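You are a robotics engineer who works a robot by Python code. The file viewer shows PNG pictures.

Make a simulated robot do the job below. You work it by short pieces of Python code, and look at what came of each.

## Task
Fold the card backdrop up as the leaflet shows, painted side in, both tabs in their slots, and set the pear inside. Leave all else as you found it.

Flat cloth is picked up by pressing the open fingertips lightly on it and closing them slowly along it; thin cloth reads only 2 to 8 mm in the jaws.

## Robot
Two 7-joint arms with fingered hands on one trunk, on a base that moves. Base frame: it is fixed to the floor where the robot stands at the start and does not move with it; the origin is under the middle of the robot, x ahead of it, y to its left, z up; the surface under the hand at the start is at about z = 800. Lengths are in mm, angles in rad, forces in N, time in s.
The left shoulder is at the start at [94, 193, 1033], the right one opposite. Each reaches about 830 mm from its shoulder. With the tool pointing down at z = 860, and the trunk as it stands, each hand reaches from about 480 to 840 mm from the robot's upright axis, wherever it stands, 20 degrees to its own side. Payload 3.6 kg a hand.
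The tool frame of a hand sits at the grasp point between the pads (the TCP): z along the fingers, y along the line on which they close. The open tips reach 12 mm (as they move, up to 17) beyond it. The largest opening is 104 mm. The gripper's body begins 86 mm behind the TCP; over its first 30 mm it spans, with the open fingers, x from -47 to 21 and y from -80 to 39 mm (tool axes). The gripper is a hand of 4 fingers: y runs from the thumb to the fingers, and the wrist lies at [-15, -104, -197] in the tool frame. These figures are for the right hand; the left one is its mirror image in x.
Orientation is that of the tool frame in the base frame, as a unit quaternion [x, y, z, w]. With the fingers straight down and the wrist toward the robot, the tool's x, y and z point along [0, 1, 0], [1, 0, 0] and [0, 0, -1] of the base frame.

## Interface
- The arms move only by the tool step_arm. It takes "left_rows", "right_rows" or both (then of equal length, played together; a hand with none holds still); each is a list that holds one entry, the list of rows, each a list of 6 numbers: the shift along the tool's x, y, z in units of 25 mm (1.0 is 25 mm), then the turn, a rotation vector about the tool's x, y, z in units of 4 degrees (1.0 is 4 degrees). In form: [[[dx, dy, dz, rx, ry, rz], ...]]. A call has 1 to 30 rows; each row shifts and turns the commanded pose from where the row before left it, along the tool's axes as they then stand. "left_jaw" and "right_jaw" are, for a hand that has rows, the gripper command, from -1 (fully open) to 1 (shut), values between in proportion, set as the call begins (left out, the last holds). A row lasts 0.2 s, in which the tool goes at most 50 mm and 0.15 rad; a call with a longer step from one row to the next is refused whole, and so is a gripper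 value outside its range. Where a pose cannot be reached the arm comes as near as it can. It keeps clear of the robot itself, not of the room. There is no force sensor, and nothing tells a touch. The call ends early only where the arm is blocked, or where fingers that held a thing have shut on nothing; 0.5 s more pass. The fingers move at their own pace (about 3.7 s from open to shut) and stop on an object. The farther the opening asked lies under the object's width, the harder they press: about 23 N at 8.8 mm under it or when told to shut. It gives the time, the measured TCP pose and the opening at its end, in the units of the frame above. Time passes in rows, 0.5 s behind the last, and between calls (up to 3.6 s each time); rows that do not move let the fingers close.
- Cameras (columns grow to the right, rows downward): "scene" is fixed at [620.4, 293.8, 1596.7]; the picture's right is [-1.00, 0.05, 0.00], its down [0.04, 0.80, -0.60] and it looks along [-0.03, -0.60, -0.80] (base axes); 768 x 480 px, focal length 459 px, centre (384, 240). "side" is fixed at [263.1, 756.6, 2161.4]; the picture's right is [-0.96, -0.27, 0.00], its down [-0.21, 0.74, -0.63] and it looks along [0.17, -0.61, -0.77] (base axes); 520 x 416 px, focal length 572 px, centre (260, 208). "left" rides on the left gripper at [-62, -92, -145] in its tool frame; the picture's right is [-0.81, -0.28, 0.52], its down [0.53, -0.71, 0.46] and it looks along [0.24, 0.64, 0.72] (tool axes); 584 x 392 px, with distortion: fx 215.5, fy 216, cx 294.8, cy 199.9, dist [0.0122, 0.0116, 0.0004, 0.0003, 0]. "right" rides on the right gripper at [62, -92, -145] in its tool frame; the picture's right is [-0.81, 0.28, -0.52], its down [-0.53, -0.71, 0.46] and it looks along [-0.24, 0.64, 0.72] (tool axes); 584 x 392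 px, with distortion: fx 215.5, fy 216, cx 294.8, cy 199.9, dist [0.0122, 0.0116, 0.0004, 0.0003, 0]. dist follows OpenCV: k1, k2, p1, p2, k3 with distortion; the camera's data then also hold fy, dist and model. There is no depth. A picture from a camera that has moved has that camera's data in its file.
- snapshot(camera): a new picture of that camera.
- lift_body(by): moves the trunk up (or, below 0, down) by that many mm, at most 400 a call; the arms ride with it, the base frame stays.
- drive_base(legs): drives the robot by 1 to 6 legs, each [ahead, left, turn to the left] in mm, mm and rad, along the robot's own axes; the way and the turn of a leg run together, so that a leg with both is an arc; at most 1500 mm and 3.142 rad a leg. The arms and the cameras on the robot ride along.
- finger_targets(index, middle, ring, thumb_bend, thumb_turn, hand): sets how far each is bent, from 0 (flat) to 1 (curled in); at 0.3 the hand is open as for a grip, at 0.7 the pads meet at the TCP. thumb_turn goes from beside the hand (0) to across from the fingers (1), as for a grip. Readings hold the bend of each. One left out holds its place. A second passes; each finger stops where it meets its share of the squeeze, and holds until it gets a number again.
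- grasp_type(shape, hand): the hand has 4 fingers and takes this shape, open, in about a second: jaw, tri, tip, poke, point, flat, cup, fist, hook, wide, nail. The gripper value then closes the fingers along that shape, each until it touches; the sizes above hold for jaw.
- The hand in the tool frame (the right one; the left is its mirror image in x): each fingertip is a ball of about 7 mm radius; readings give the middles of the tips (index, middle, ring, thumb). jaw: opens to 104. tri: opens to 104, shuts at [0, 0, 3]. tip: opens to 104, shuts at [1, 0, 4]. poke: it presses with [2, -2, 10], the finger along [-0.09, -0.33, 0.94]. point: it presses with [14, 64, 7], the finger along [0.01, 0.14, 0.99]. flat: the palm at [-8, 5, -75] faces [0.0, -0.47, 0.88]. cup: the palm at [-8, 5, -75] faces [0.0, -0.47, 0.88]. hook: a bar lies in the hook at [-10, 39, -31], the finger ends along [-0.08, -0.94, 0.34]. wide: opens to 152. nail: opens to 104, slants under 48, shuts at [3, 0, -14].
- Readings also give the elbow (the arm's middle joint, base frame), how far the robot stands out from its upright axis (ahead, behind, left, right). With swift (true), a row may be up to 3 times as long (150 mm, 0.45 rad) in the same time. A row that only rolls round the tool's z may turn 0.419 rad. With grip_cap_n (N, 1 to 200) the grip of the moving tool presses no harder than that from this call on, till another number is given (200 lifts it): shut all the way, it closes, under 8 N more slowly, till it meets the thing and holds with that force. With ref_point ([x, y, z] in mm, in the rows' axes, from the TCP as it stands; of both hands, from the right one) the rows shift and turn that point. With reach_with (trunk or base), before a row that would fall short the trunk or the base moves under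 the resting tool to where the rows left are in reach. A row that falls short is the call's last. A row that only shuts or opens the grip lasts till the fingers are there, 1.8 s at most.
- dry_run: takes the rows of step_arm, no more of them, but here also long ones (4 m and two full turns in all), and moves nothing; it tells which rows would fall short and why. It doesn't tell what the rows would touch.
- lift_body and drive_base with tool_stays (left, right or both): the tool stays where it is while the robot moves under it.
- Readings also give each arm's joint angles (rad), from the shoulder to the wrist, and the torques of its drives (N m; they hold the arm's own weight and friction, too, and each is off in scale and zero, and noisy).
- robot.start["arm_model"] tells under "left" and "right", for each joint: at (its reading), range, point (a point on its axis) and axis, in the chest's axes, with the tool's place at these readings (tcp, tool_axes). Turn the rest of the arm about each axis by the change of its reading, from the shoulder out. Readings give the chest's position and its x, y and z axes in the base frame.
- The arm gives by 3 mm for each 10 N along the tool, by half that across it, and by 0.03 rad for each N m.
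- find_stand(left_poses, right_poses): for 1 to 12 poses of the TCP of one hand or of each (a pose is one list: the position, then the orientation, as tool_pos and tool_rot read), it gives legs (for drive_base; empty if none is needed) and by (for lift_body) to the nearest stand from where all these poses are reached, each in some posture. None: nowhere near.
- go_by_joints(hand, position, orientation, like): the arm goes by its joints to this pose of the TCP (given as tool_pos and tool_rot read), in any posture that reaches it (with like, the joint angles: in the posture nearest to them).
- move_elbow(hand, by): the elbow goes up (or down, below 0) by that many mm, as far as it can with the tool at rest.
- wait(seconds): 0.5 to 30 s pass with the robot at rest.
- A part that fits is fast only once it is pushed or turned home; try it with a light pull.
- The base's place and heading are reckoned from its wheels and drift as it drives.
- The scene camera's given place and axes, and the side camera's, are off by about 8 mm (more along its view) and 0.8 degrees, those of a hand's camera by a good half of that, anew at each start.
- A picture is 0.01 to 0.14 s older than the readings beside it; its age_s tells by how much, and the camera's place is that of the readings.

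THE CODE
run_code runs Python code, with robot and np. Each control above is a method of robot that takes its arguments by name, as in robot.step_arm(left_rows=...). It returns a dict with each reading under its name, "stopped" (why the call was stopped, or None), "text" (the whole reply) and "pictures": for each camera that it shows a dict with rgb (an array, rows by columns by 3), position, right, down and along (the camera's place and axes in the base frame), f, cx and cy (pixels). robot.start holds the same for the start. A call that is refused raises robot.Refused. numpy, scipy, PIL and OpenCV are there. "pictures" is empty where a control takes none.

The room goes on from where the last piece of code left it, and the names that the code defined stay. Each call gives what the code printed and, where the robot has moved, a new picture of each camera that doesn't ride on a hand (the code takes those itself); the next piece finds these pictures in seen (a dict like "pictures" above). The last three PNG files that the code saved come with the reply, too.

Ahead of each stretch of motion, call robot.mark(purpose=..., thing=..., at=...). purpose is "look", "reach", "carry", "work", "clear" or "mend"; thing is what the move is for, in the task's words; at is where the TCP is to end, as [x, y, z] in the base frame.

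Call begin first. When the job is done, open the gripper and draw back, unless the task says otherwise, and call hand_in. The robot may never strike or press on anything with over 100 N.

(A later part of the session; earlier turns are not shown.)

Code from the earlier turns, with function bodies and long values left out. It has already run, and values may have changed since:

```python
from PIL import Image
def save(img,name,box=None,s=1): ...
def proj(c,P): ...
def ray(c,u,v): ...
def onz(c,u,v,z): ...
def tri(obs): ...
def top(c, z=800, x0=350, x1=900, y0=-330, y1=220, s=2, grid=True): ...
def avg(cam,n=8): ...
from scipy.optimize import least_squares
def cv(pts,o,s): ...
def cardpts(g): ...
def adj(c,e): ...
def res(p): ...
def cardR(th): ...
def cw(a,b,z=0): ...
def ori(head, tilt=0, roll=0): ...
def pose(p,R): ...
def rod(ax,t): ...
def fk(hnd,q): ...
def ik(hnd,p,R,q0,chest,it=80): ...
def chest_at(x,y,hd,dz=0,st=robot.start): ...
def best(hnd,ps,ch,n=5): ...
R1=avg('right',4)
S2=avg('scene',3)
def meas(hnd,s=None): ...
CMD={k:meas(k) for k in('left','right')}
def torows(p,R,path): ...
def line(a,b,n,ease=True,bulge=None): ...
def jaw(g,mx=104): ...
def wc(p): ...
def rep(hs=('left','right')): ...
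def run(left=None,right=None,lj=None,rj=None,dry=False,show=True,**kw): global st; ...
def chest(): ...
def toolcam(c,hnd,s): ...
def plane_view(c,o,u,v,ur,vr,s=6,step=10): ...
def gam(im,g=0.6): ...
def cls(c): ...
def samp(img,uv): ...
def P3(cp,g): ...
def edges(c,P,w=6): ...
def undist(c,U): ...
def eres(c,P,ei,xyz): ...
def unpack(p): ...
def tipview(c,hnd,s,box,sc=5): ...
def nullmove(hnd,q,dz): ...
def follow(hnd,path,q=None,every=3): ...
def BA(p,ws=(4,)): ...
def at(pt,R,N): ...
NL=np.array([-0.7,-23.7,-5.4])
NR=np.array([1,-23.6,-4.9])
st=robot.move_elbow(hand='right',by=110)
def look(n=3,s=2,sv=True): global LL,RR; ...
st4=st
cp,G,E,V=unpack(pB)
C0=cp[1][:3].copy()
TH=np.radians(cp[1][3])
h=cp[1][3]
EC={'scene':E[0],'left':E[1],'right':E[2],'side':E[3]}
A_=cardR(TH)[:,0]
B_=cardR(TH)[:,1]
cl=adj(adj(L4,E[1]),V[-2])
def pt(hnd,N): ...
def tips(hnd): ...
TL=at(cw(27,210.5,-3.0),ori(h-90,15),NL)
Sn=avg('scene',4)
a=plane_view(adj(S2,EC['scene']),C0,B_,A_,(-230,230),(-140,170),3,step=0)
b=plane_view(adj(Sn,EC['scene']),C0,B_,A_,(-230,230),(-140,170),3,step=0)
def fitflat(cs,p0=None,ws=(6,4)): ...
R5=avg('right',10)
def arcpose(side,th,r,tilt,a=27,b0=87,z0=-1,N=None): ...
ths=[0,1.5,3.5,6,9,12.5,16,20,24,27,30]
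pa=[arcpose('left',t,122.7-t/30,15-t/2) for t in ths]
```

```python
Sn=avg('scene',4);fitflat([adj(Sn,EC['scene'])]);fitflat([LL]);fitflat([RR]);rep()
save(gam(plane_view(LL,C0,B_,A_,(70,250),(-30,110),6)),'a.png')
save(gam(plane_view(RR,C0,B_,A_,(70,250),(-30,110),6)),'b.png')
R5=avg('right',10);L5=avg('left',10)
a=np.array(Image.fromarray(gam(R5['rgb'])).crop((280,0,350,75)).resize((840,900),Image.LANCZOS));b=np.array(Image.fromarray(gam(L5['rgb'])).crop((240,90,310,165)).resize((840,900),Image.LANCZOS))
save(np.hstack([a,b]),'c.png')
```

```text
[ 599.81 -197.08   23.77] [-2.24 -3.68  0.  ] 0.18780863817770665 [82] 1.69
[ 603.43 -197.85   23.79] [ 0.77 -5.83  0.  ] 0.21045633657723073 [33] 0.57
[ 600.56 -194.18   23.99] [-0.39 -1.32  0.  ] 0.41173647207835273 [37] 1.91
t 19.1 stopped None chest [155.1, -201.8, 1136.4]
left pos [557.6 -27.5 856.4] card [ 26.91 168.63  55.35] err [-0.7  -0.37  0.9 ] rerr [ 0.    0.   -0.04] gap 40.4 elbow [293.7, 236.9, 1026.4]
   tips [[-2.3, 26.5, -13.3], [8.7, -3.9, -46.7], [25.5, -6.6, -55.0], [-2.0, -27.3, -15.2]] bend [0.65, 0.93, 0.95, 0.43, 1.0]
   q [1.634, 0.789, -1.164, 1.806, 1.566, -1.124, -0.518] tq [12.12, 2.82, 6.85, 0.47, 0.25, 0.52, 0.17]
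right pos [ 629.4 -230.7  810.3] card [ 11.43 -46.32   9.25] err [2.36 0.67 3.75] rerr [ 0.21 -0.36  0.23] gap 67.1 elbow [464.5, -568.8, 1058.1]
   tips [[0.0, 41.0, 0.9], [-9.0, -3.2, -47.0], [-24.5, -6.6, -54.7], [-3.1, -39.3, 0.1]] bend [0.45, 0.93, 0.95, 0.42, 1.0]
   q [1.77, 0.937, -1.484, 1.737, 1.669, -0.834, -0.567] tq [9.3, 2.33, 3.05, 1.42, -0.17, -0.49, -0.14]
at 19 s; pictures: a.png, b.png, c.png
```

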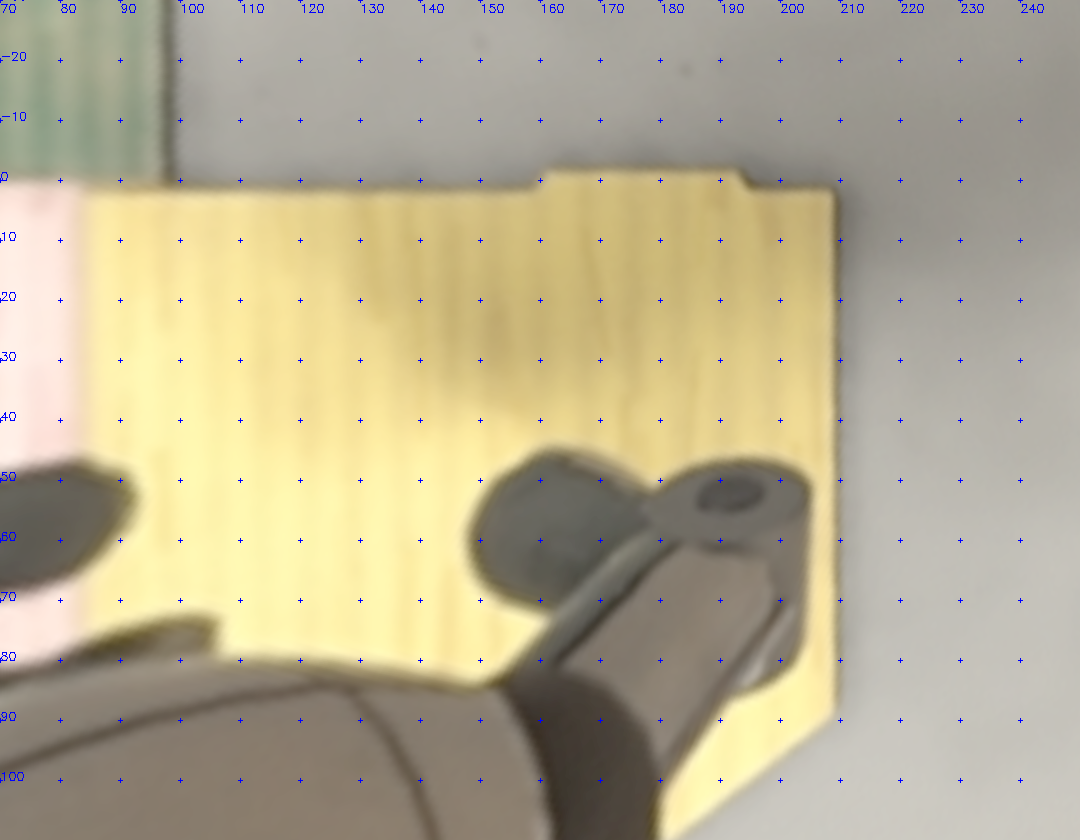

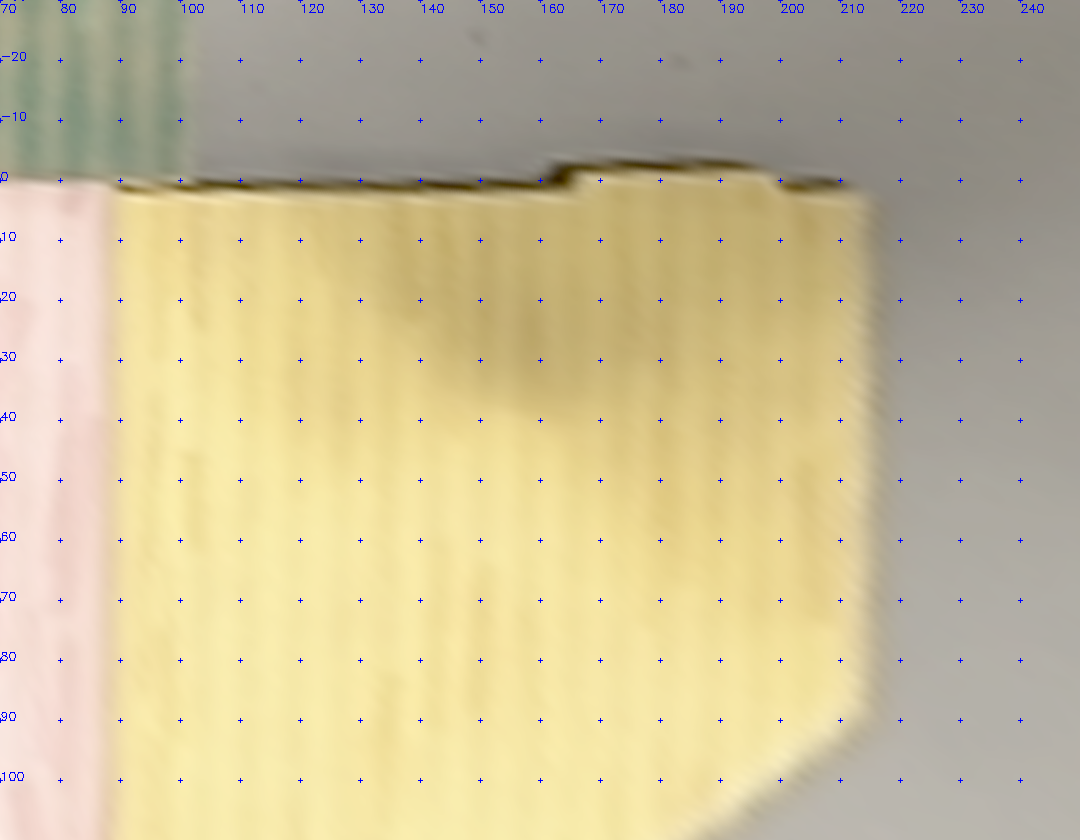

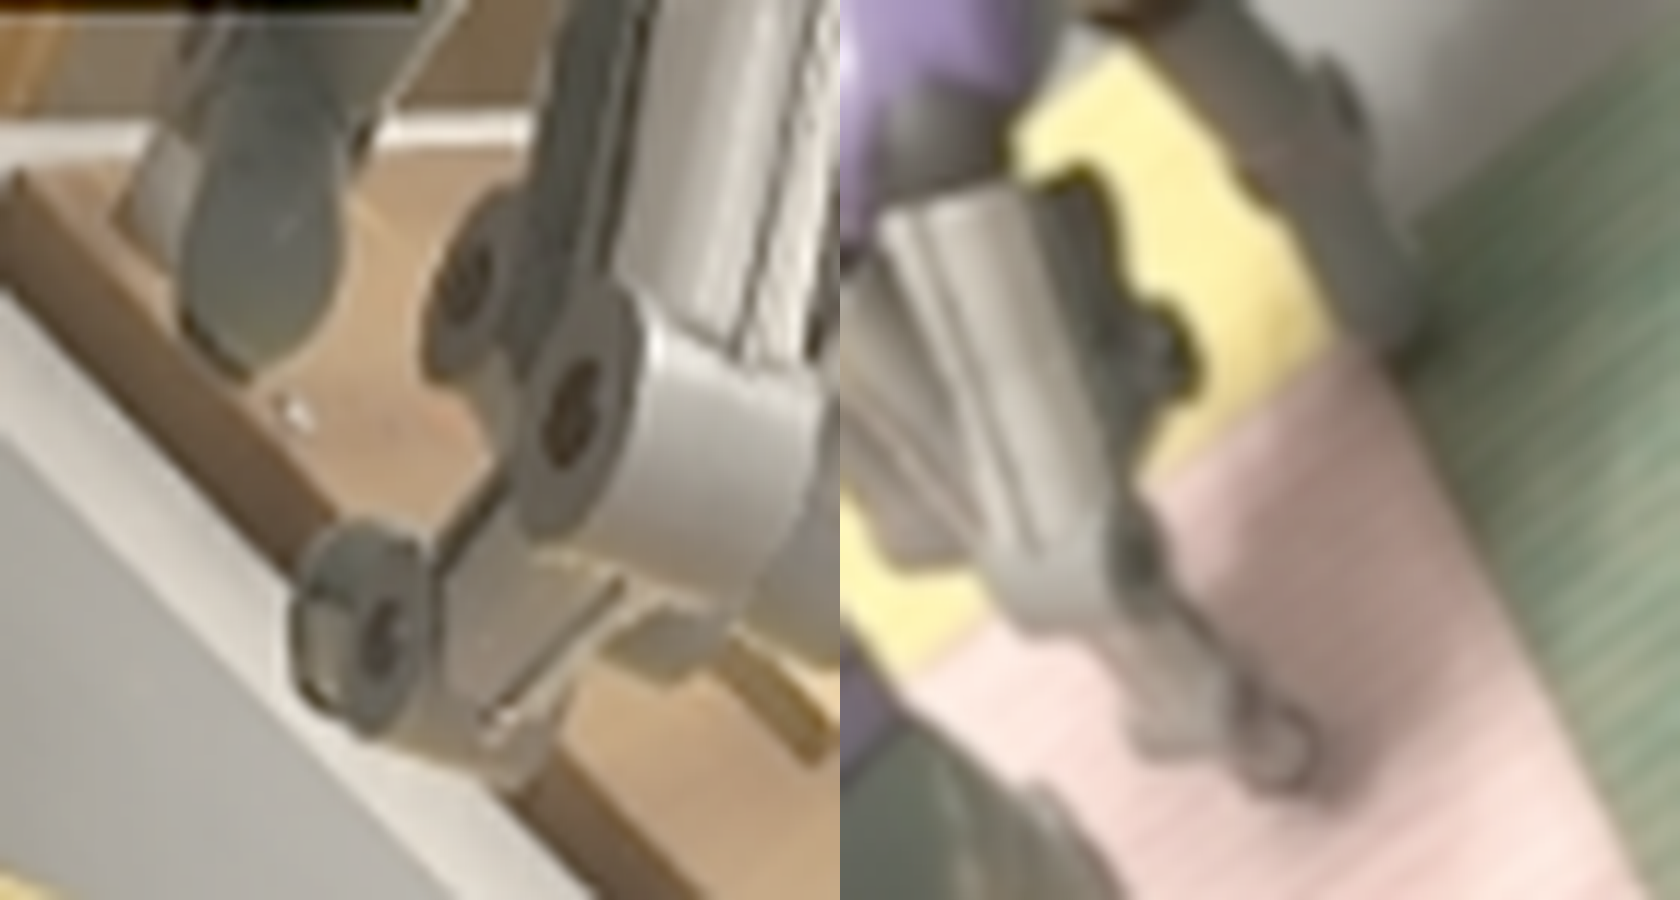

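```python
cl5=adj(L5,EC['left']);cr5=adj(R5,EC['right'])
n1=np.cross(ray(cl5,314.5,301),ray(cl5,290.5,311.5));n2=np.cross(ray(cr5,279.5+185/12,320/12-.5),ray(cr5,279.5+255/12,385/12-.5))
d=np.cross(n1,n2);d/=np.linalg.norm(d);print('nail edge in tool',meas('left')[1].inv().apply(d))
def force(hnd,q,dt,N=(0,0,0)):
    P,M,Ps,As=fk(hnd,q);P=P+M@np.array(N,float);J=np.cross(As,P-Ps)/1000
    w=1/np.array([1,1,.6,.6,.2,.15,.1]);F=np.linalg.lstsq(J*w[:,None],np.array(dt)*w,rcond=None)[0]
    return cardR(TH).T@chest()[1]@F
print(force('right',st['right_joint angles'],np.array(st['right_joint torques'])-st4['right_joint torques']))
print(force('right',st['right_joint angles'],np.array([8.47, 1.94, 3.67, 1.87, 0.0, 0.03, -0.27])-st4['right_joint torques']))
for tq in([9.95, 5.29, 5.08, 1.19, 0.15, 0.19, 0.11],[10.07, 2.42, 5.74, 2.93, 0.63, 0.81, 0.12]):
    print(force('left',st4['left_joint angles'],np.array(tq)-st4['left_joint torques'],NL))
R5=avg('right',16)
save(gam(R5['rgb'],.45),'a.png',(265,275,335,340),13)
save(gam(R1['rgb'],.5),'b.png',(250,285,320,355),13)
save(gam(R5['rgb'],.6),'c.png',(285,5,330,68),18)
```

```text
nail edge in tool [0.99 0.07 0.12]
[-1.36 -1.02 -7.87]
[ 0.65  1.07 -8.65]
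[-0.56  0.45 -3.56]
[-0.26 -4.95 -3.1 ]
at 19 s; pictures: a.png, b.png, c.png
```

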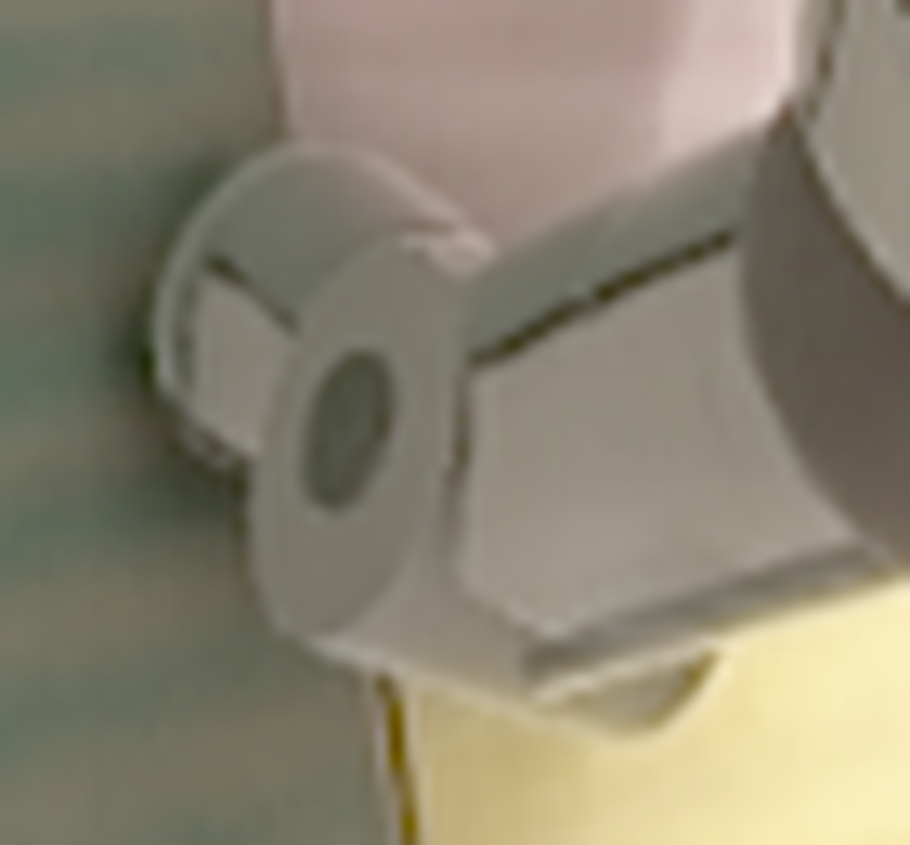

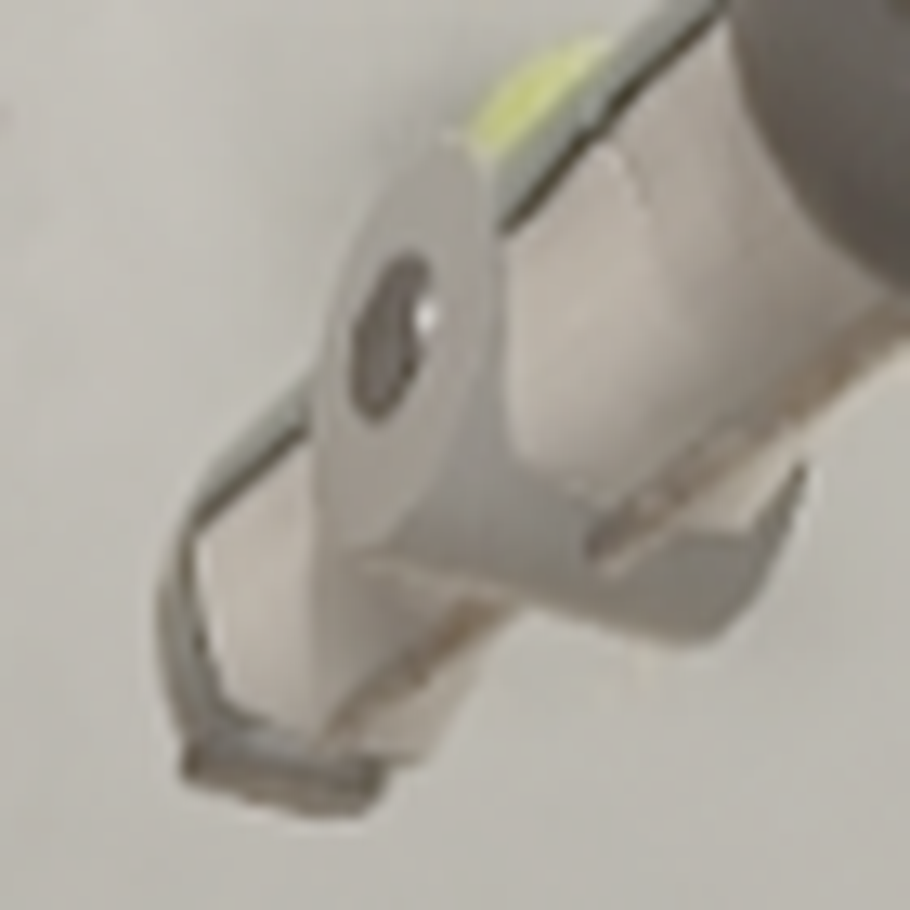

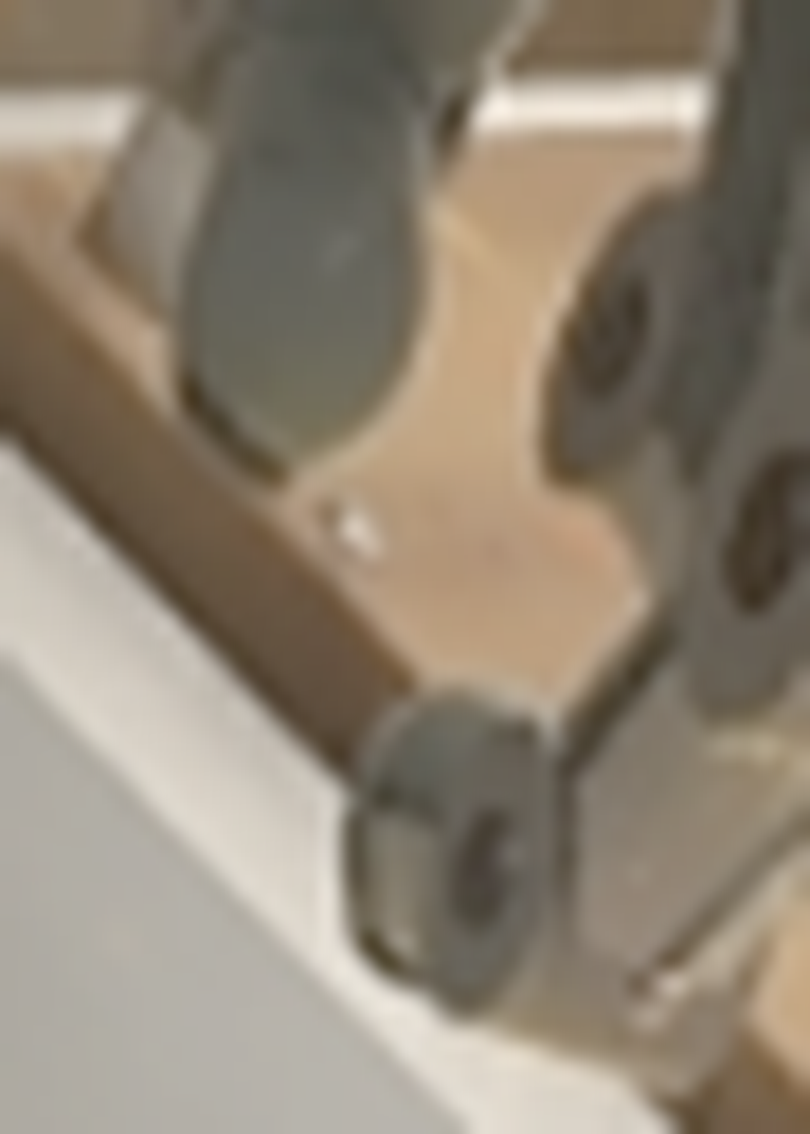

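```python
C0=cw(0,-5,0)
RO=ori(h-60,13,14)
TL=at(cw(27,229,19),RO,[-1,-34,-10]);TR=(CMD['right'][0]+[0,0,-3.5],CMD['right'][1])
robot.mark(purpose='mend',thing='card backdrop, left wing',at=TL[0].round().tolist())
run(line(CMD['left'],TL,8,bulge=B_*5),line(CMD['right'],TR,8),lj=jaw(53))
print(tips('left')[[0,3]]);stf=st
print(force('right',st['right_joint angles'],np.array(st['right_joint torques'])-st4['right_joint torques']))
look(6,sv=False)
save(gam(LL['rgb']),'l.png',(230,170,370,330),6);save(gam(RR['rgb']),'r.png',(240,20,320,100),11)
ct=toolcam(LL,'left',st)
save(np.hstack([gam(plane_view(ct,[x,0,0],[0,1,0],[0,0,1],(-70,0),(-60,10),8)) for x in(-5,-10)]),'a.png')
```

```text
t 21.3 stopped None chest [154.6, -204.2, 1138.1]
left pos [564.5   4.  821.1] card [ 45.84 199.74  20.05] err [-0.38  0.53  2.84] rerr [-0.02  0.08 -0.3 ] gap 53.1 elbow [213.2, 258.1, 993.1]
   tips [[0.2, 32.8, -10.3], [8.7, -3.9, -46.7], [25.5, -6.6, -55.0], [0.2, -35.2, -11.3]] bend [0.56, 0.93, 0.95, 0.38, 1.0]
   q [1.3, 0.97, -1.103, 2.121, 0.679, -0.775, 0.218] tq [8.96, 5.2, 6.72, 2.14, -0.38, 0.72, 0.17]
right pos [ 629.4 -229.2  810.9] card [ 12.03 -39.95   9.85] err [2.36 2.17 7.85] rerr [ 0.55 -0.49  0.11] gap 66.3 elbow [464.7, -566.4, 1061.3]
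   tips [[0.1, 42.2, 0.7], [-9.0, -3.2, -47.0], [-24.5, -6.6, -54.7], [-3.4, -36.8, -0.7]] bend [0.45, 0.93, 0.95, 0.43, 1.0]
   q [1.761, 0.934, -1.484, 1.73, 1.672, -0.827, -0.576] tq [6.91, 3.23, 2.06, -0.08, -0.76, -0.64, -0.33]
[[ 57.06 172.    36.97]
 [ 27.11 231.47  23.13]]
[  0.64  -2.36 -12.76]
at 21 s; pictures: scene, side, l.png, r.png, a.png
```

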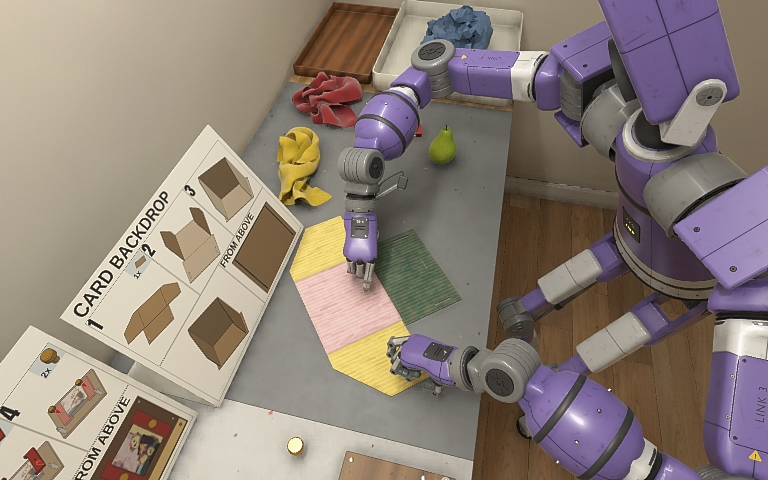

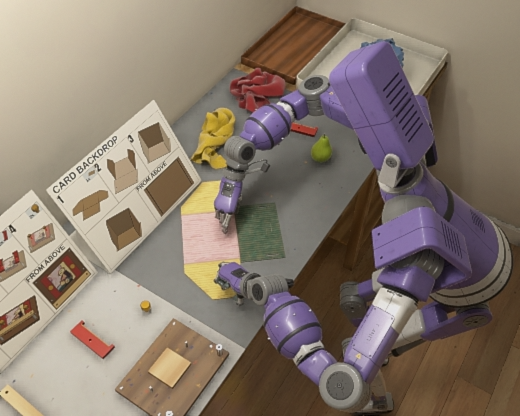

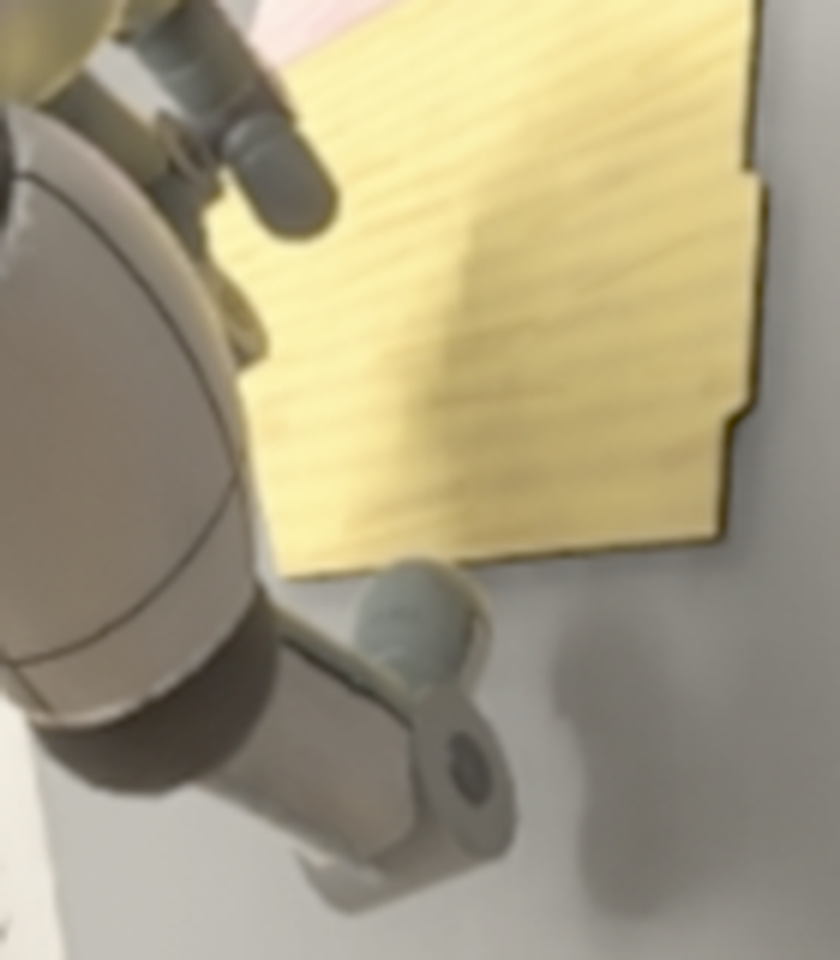

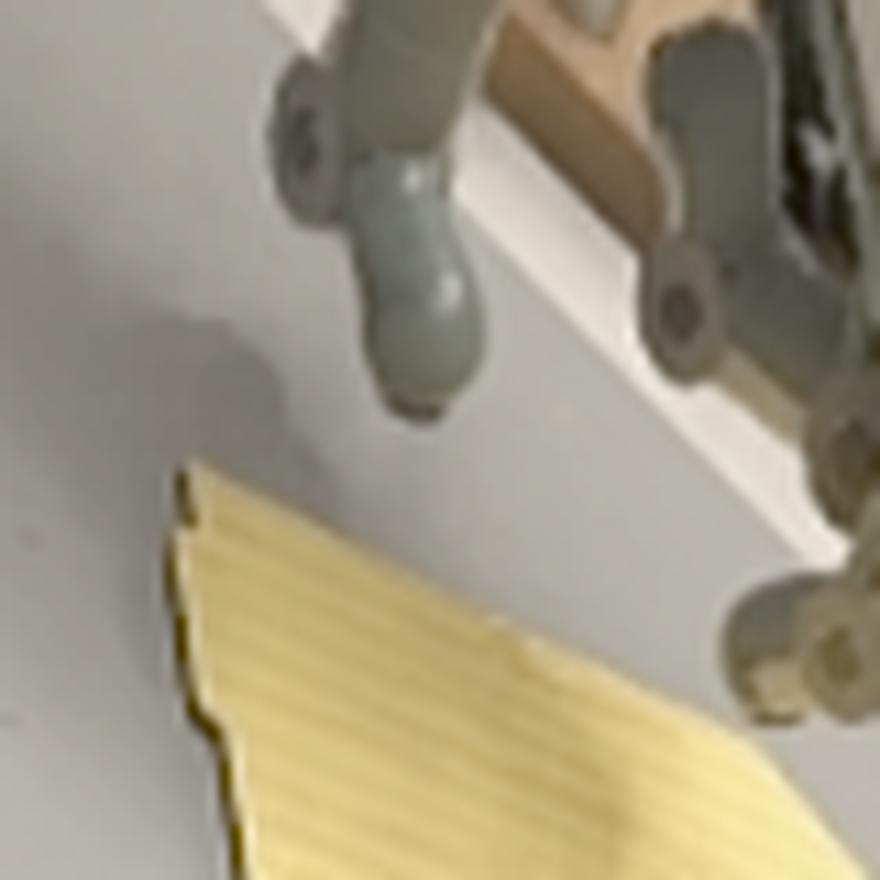

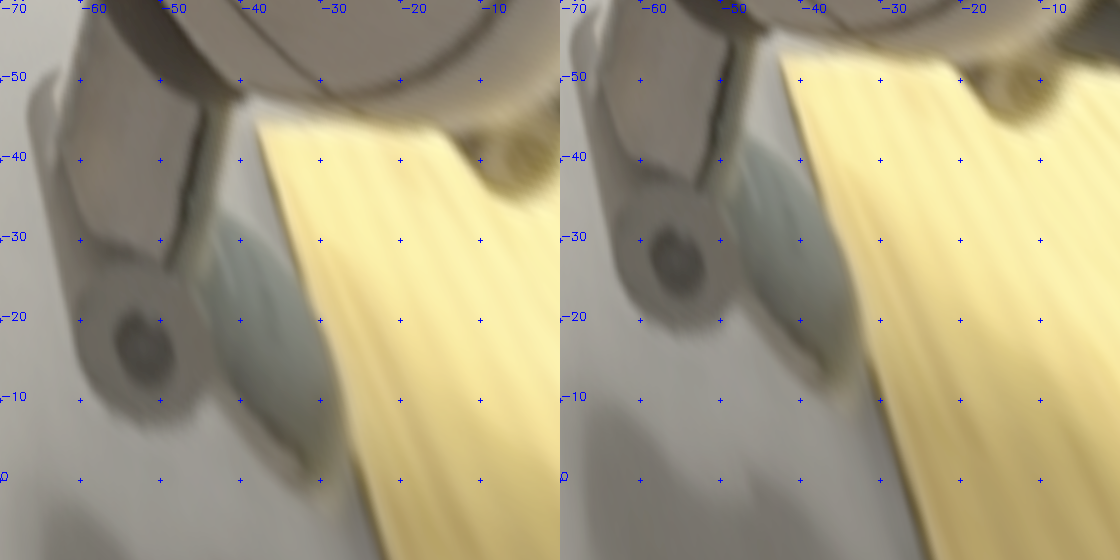

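```python
BL=np.array([0,-34.8,-11.3])
pa=[at(cw(27,b,z),RO,BL) for b,z in[(228.5,15),(228,10),(227.5,5),(227,1.5),(225,0.5),(222,0.5),(219,0.5),(216,0.5),(213.5,0.5),(211.5,0.5)]]
robot.mark(purpose='work',thing='card backdrop, left wing',at=pa[-1][0].round().tolist())
run(pa)
def dF(hnd,ref,N=(0,0,0)): return force(hnd,st[hnd+'_joint angles'],np.array(st[hnd+'_joint torques'])-ref[hnd+'_joint torques'],N)
print(tips('left')[[0,3]],dF('left',stf,BL),dF('right',st4))
look(6,sv=False);fitflat([adj(avg('scene',3),EC['scene'])])
save(gam(LL['rgb']),'l.png',(260,220,360,330),8);save(gam(RR['rgb']),'r.png',(240,20,320,100),11)
save(gam(plane_view(LL,C0,B_,A_,(70,250),(-20,60),8)),'b.png')
```

```text
t 23.8 stopped None chest [154.5, -203.5, 1138.2]
left pos [569.7  -9.7 805.6] card [ 45.12 185.1    4.55] err [-2.62  4.08  7.14] rerr [ 0.84  0.37 -0.15] gap 53.2 elbow [223.8, 246.8, 980.8]
   tips [[0.2, 32.8, -10.3], [8.7, -3.9, -46.7], [25.5, -6.6, -55.0], [1.8, -36.0, -11.2]] bend [0.56, 0.93, 0.95, 0.38, 1.0]
   q [1.283, 0.904, -1.112, 2.082, 0.625, -0.799, 0.222] tq [5.92, -0.48, 1.8, 2.05, 0.74, 1.37, 0.5]
[[ 56.39 157.12  21.05]
 [ 27.34 218.19   8.25]] [  1.2  -11.29 -13.56] [ -3.23  -1.4  -12.38]
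[ 600.08 -198.22   23.64] [-2.46  0.17  0.  ] 0.061205202541806614 [84] 2.39
at 24 s; pictures: scene, side, l.png, r.png, b.png
```

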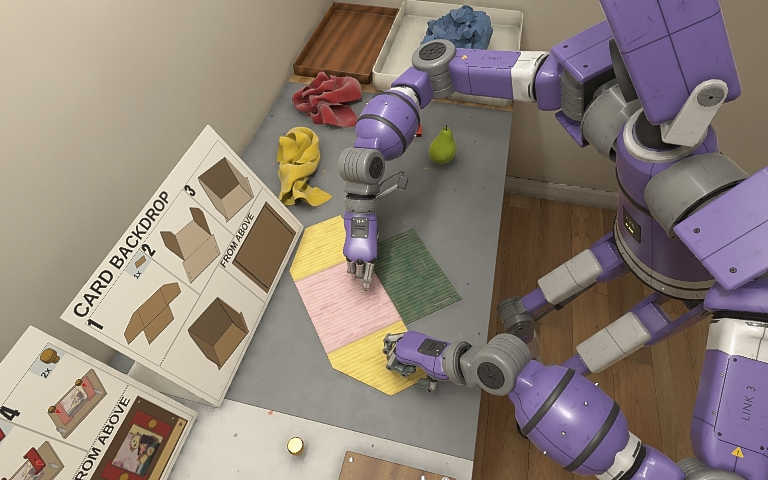

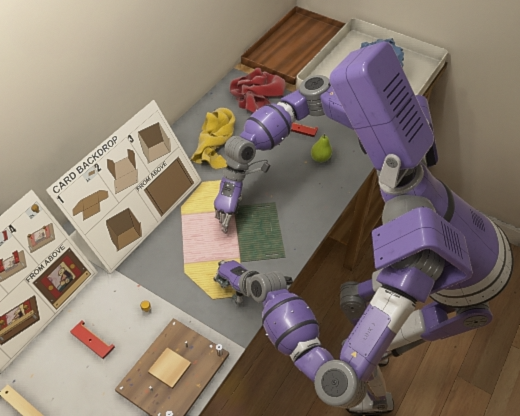

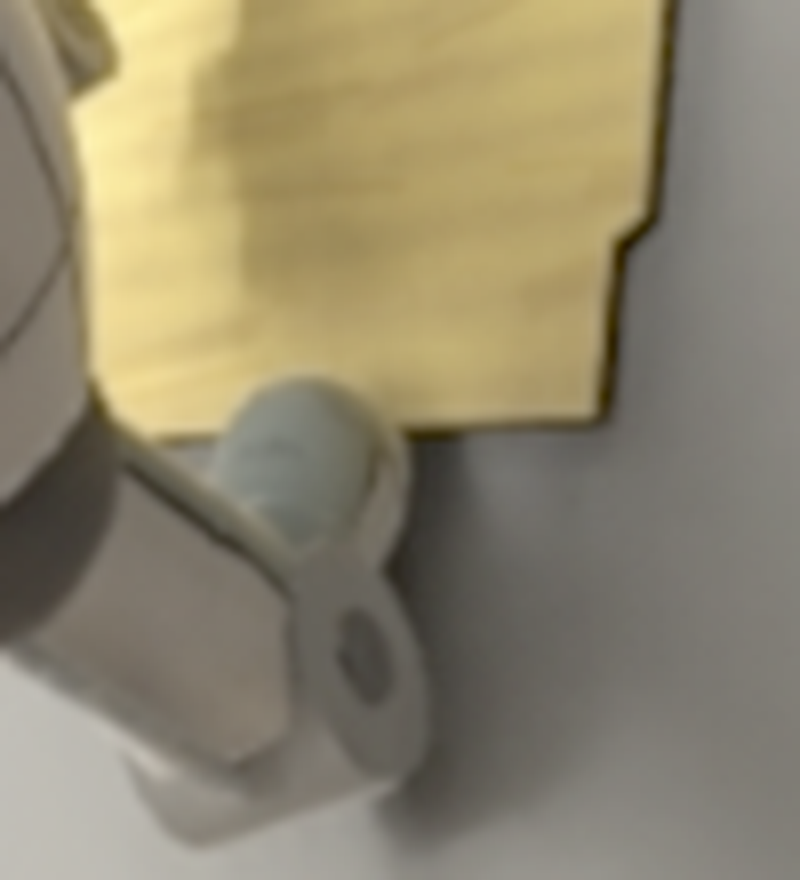

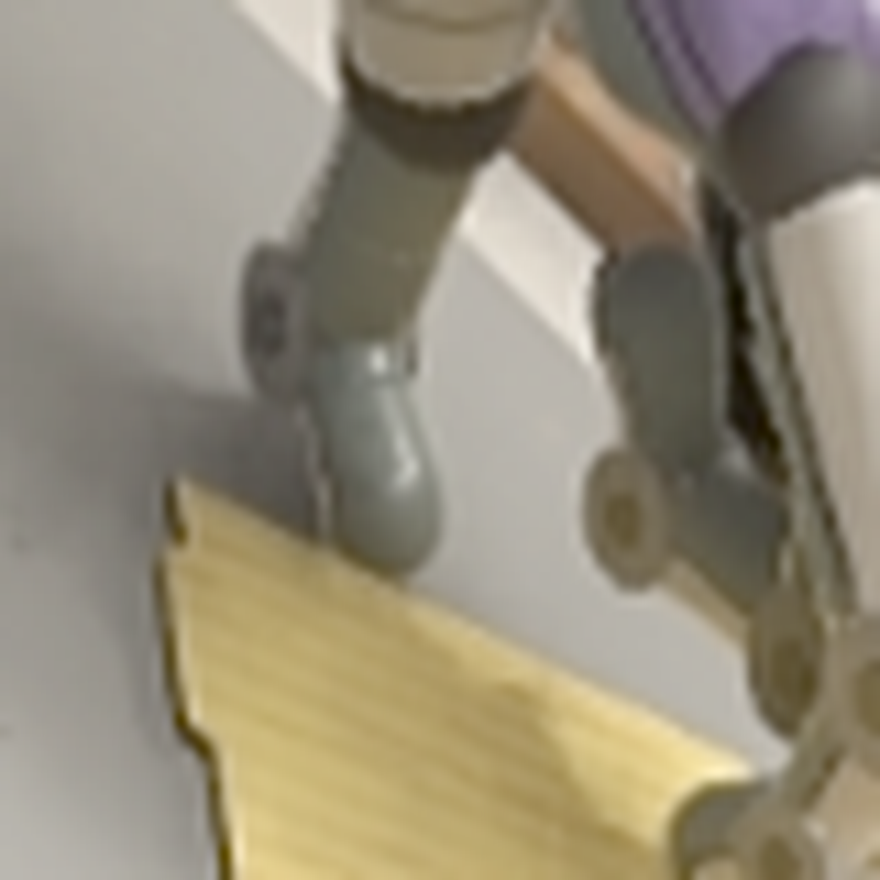

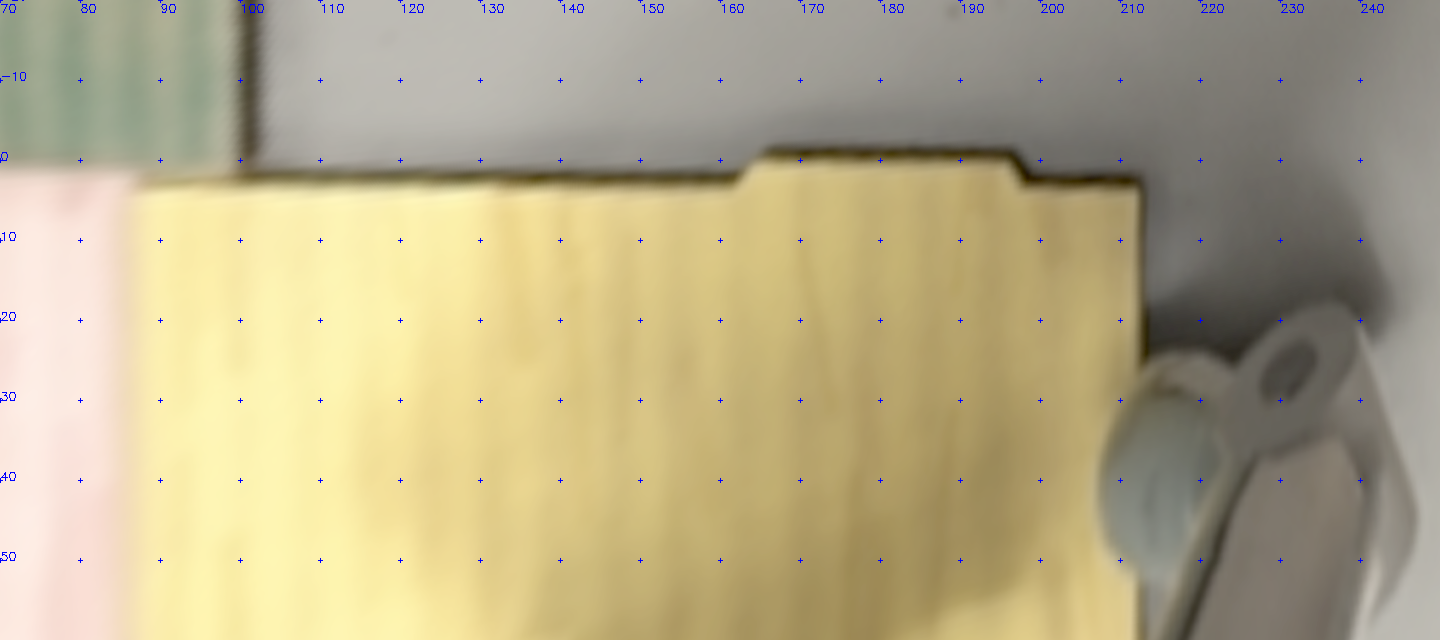

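```python
pa=[at(cw(27,b,z),RO,BL) for b,z in[(210,0.5),(208.5,0.5),(207,0.5),(205.5,0.5)]]
robot.mark(purpose='work',thing='card backdrop, left wing',at=pa[-1][0].round().tolist())
LLp,RRp=LL,RR
run(pa)
print(tips('left')[[0,3]],dF('left',stf,BL),dF('right',st4))
look(6,sv=False);fitflat([adj(avg('scene',3),EC['scene'])])
save(gam(LL['rgb']),'l.png',(260,220,360,330),8);save(gam(RR['rgb']),'r.png',(240,20,320,100),11)
save(gam(plane_view(LL,C0,B_,A_,(70,250),(-20,60),8)),'b.png')
```

```text
t 25.2 stopped None chest [154.3, -203.8, 1138.2]
left pos [572.1 -12.6 805.3] card [ 46.16 181.49   4.25] err [-2.62  6.68  6.84] rerr [ 0.8   0.32 -0.52] gap 53.1 elbow [228.2, 243.7, 976.2]
   tips [[0.2, 32.8, -10.3], [8.7, -3.9, -46.7], [25.5, -6.6, -55.0], [0.4, -35.4, -10.9]] bend [0.56, 0.93, 0.95, 0.38, 1.0]
   q [1.288, 0.888, -1.114, 2.075, 0.621, -0.81, 0.222] tq [5.62, -3.01, 2.01, 3.97, 1.13, 2.13, 0.75]
[[ 57.24 153.45  20.78]
 [ 27.76 213.48   7.4 ]] [ -0.9  -15.   -11.69] [ -0.01   2.95 -13.19]
[ 600.68 -204.27   23.38] [-4.32 -5.61  0.  ] -0.20018155643661828 [80] 1.47
at 25 s; pictures: scene, side, l.png, r.png, b.png
```

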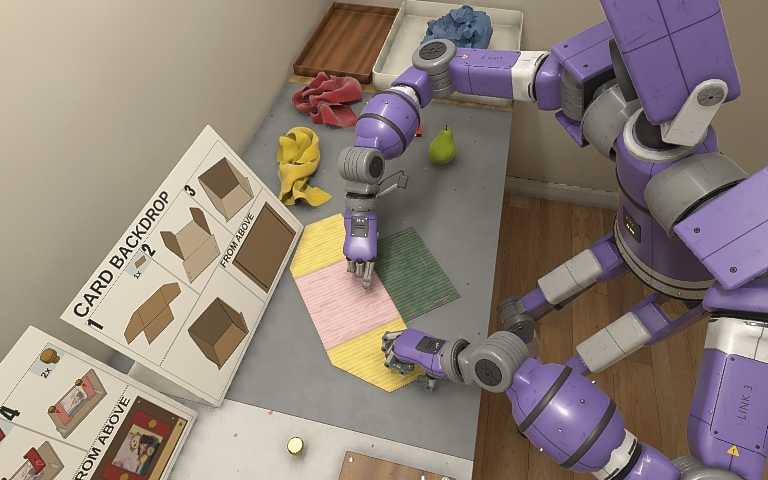

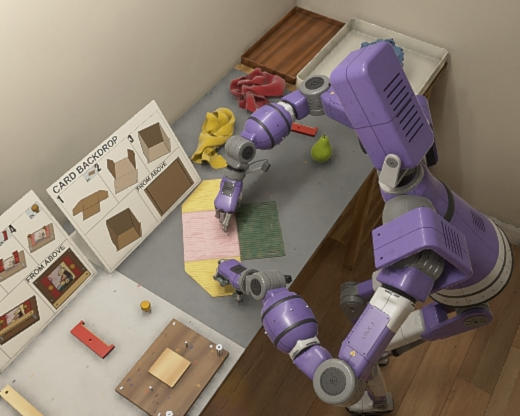

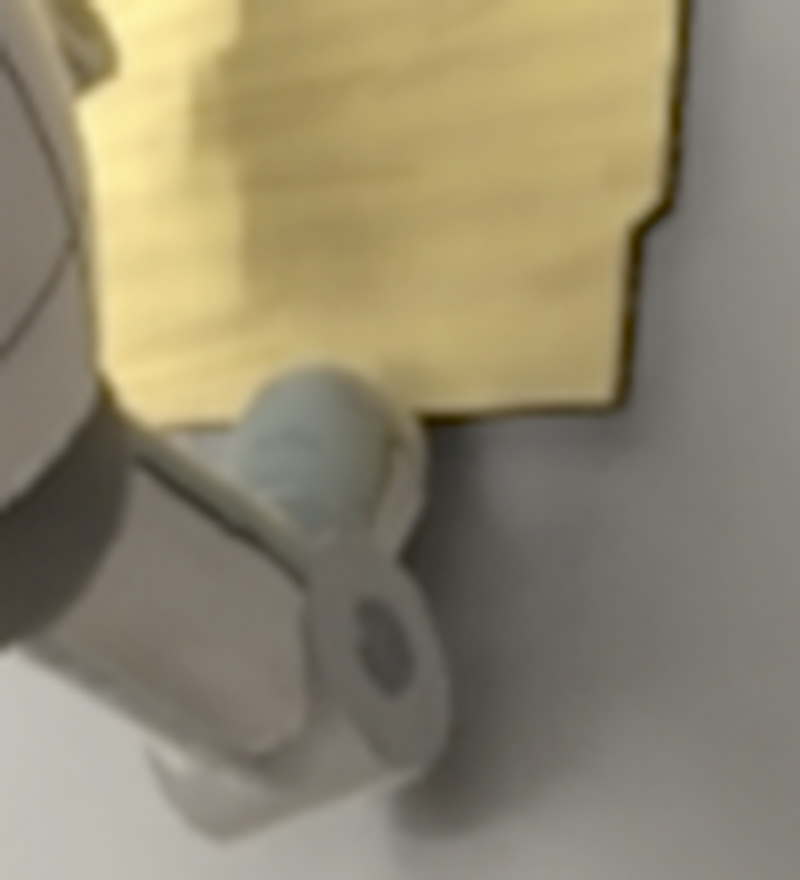

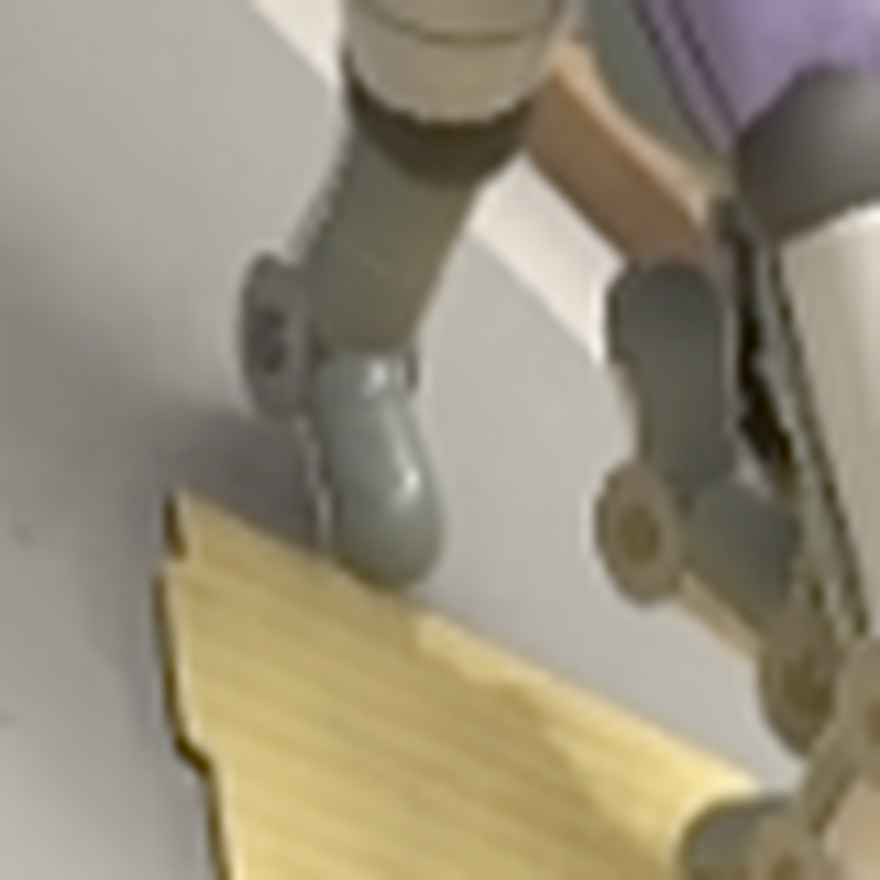

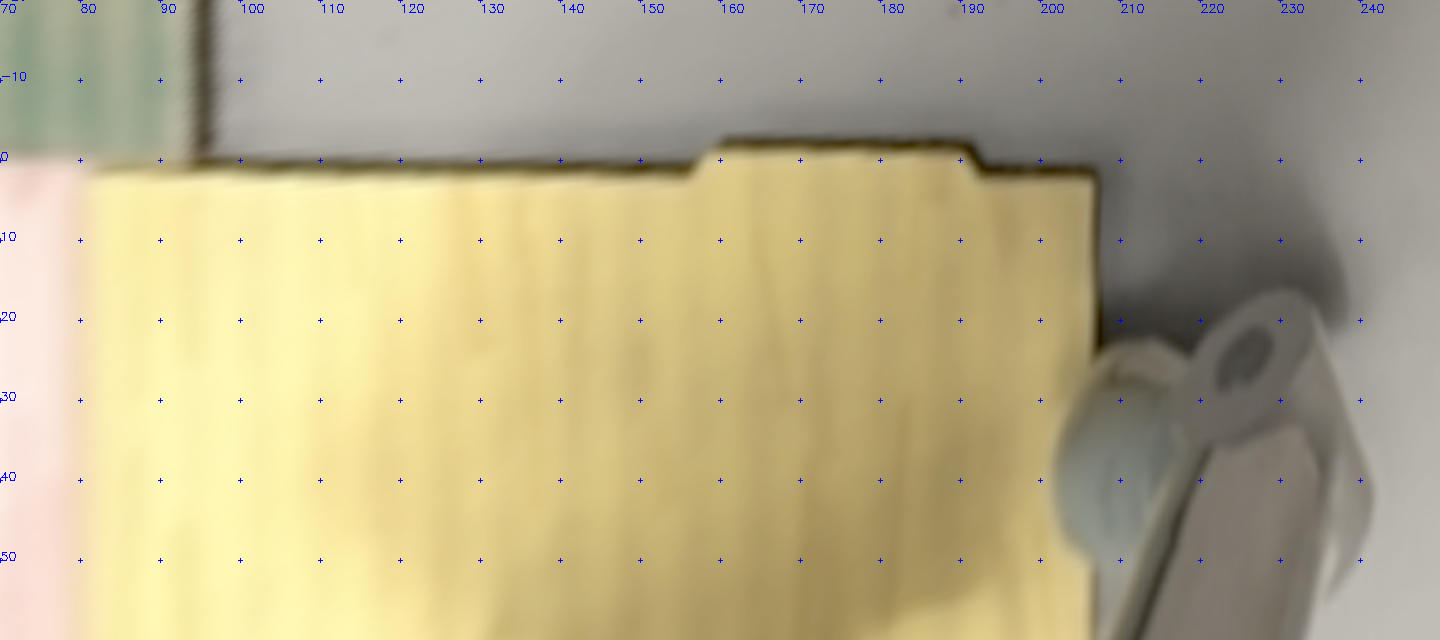

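```python
pa=[at(cw(27,b,z),RO,BL) for b,z in[(206.2,3),(206.8,6),(206.8,9.5),(206.5,13.5),(206,17.5),(205.3,21.5)]]
robot.mark(purpose='work',thing='card backdrop, left wing',at=pa[-1][0].round().tolist())
run(pa)
print(tips('left')[[0,3]],dF('left',stf,BL),dF('right',st4))
look(2,sv=False);fitflat([adj(avg('scene',1),EC['scene'])])
save(gam(LL['rgb']),'l.png',(260,220,360,330),8);save(gam(RR['rgb']),'r.png',(220,0,380,160),6)
```

```text
t 26.9 stopped None chest [155.0, -202.4, 1138.1]
left pos [574.1 -17.7 820.1] card [ 45.96 176.01  19.05] err [-0.7   1.76  0.64] rerr [ 0.19  0.17 -0.27] gap 53.1 elbow [227.4, 245.3, 982.2]
   tips [[0.2, 32.8, -10.3], [8.7, -3.9, -46.7], [25.5, -6.6, -55.0], [-2.2, -33.5, -10.7]] bend [0.56, 0.93, 0.95, 0.38, 1.0]
   q [1.304, 0.89, -1.096, 2.105, 0.641, -0.838, 0.236] tq [10.28, 1.4, 5.97, 3.4, -0.31, 1.56, 0.26]
[[ 57.19 148.21  35.86]
 [ 26.12 205.03  21.47]] [ 1.33 -5.86 -1.27] [ -0.29   2.04 -13.75]
[ 601.44 -211.35   23.61] [ -6.46 -12.41   0.  ] 0.0335010491351575 [71] 4.56
at 27 s; pictures: scene, side, l.png, r.png
```

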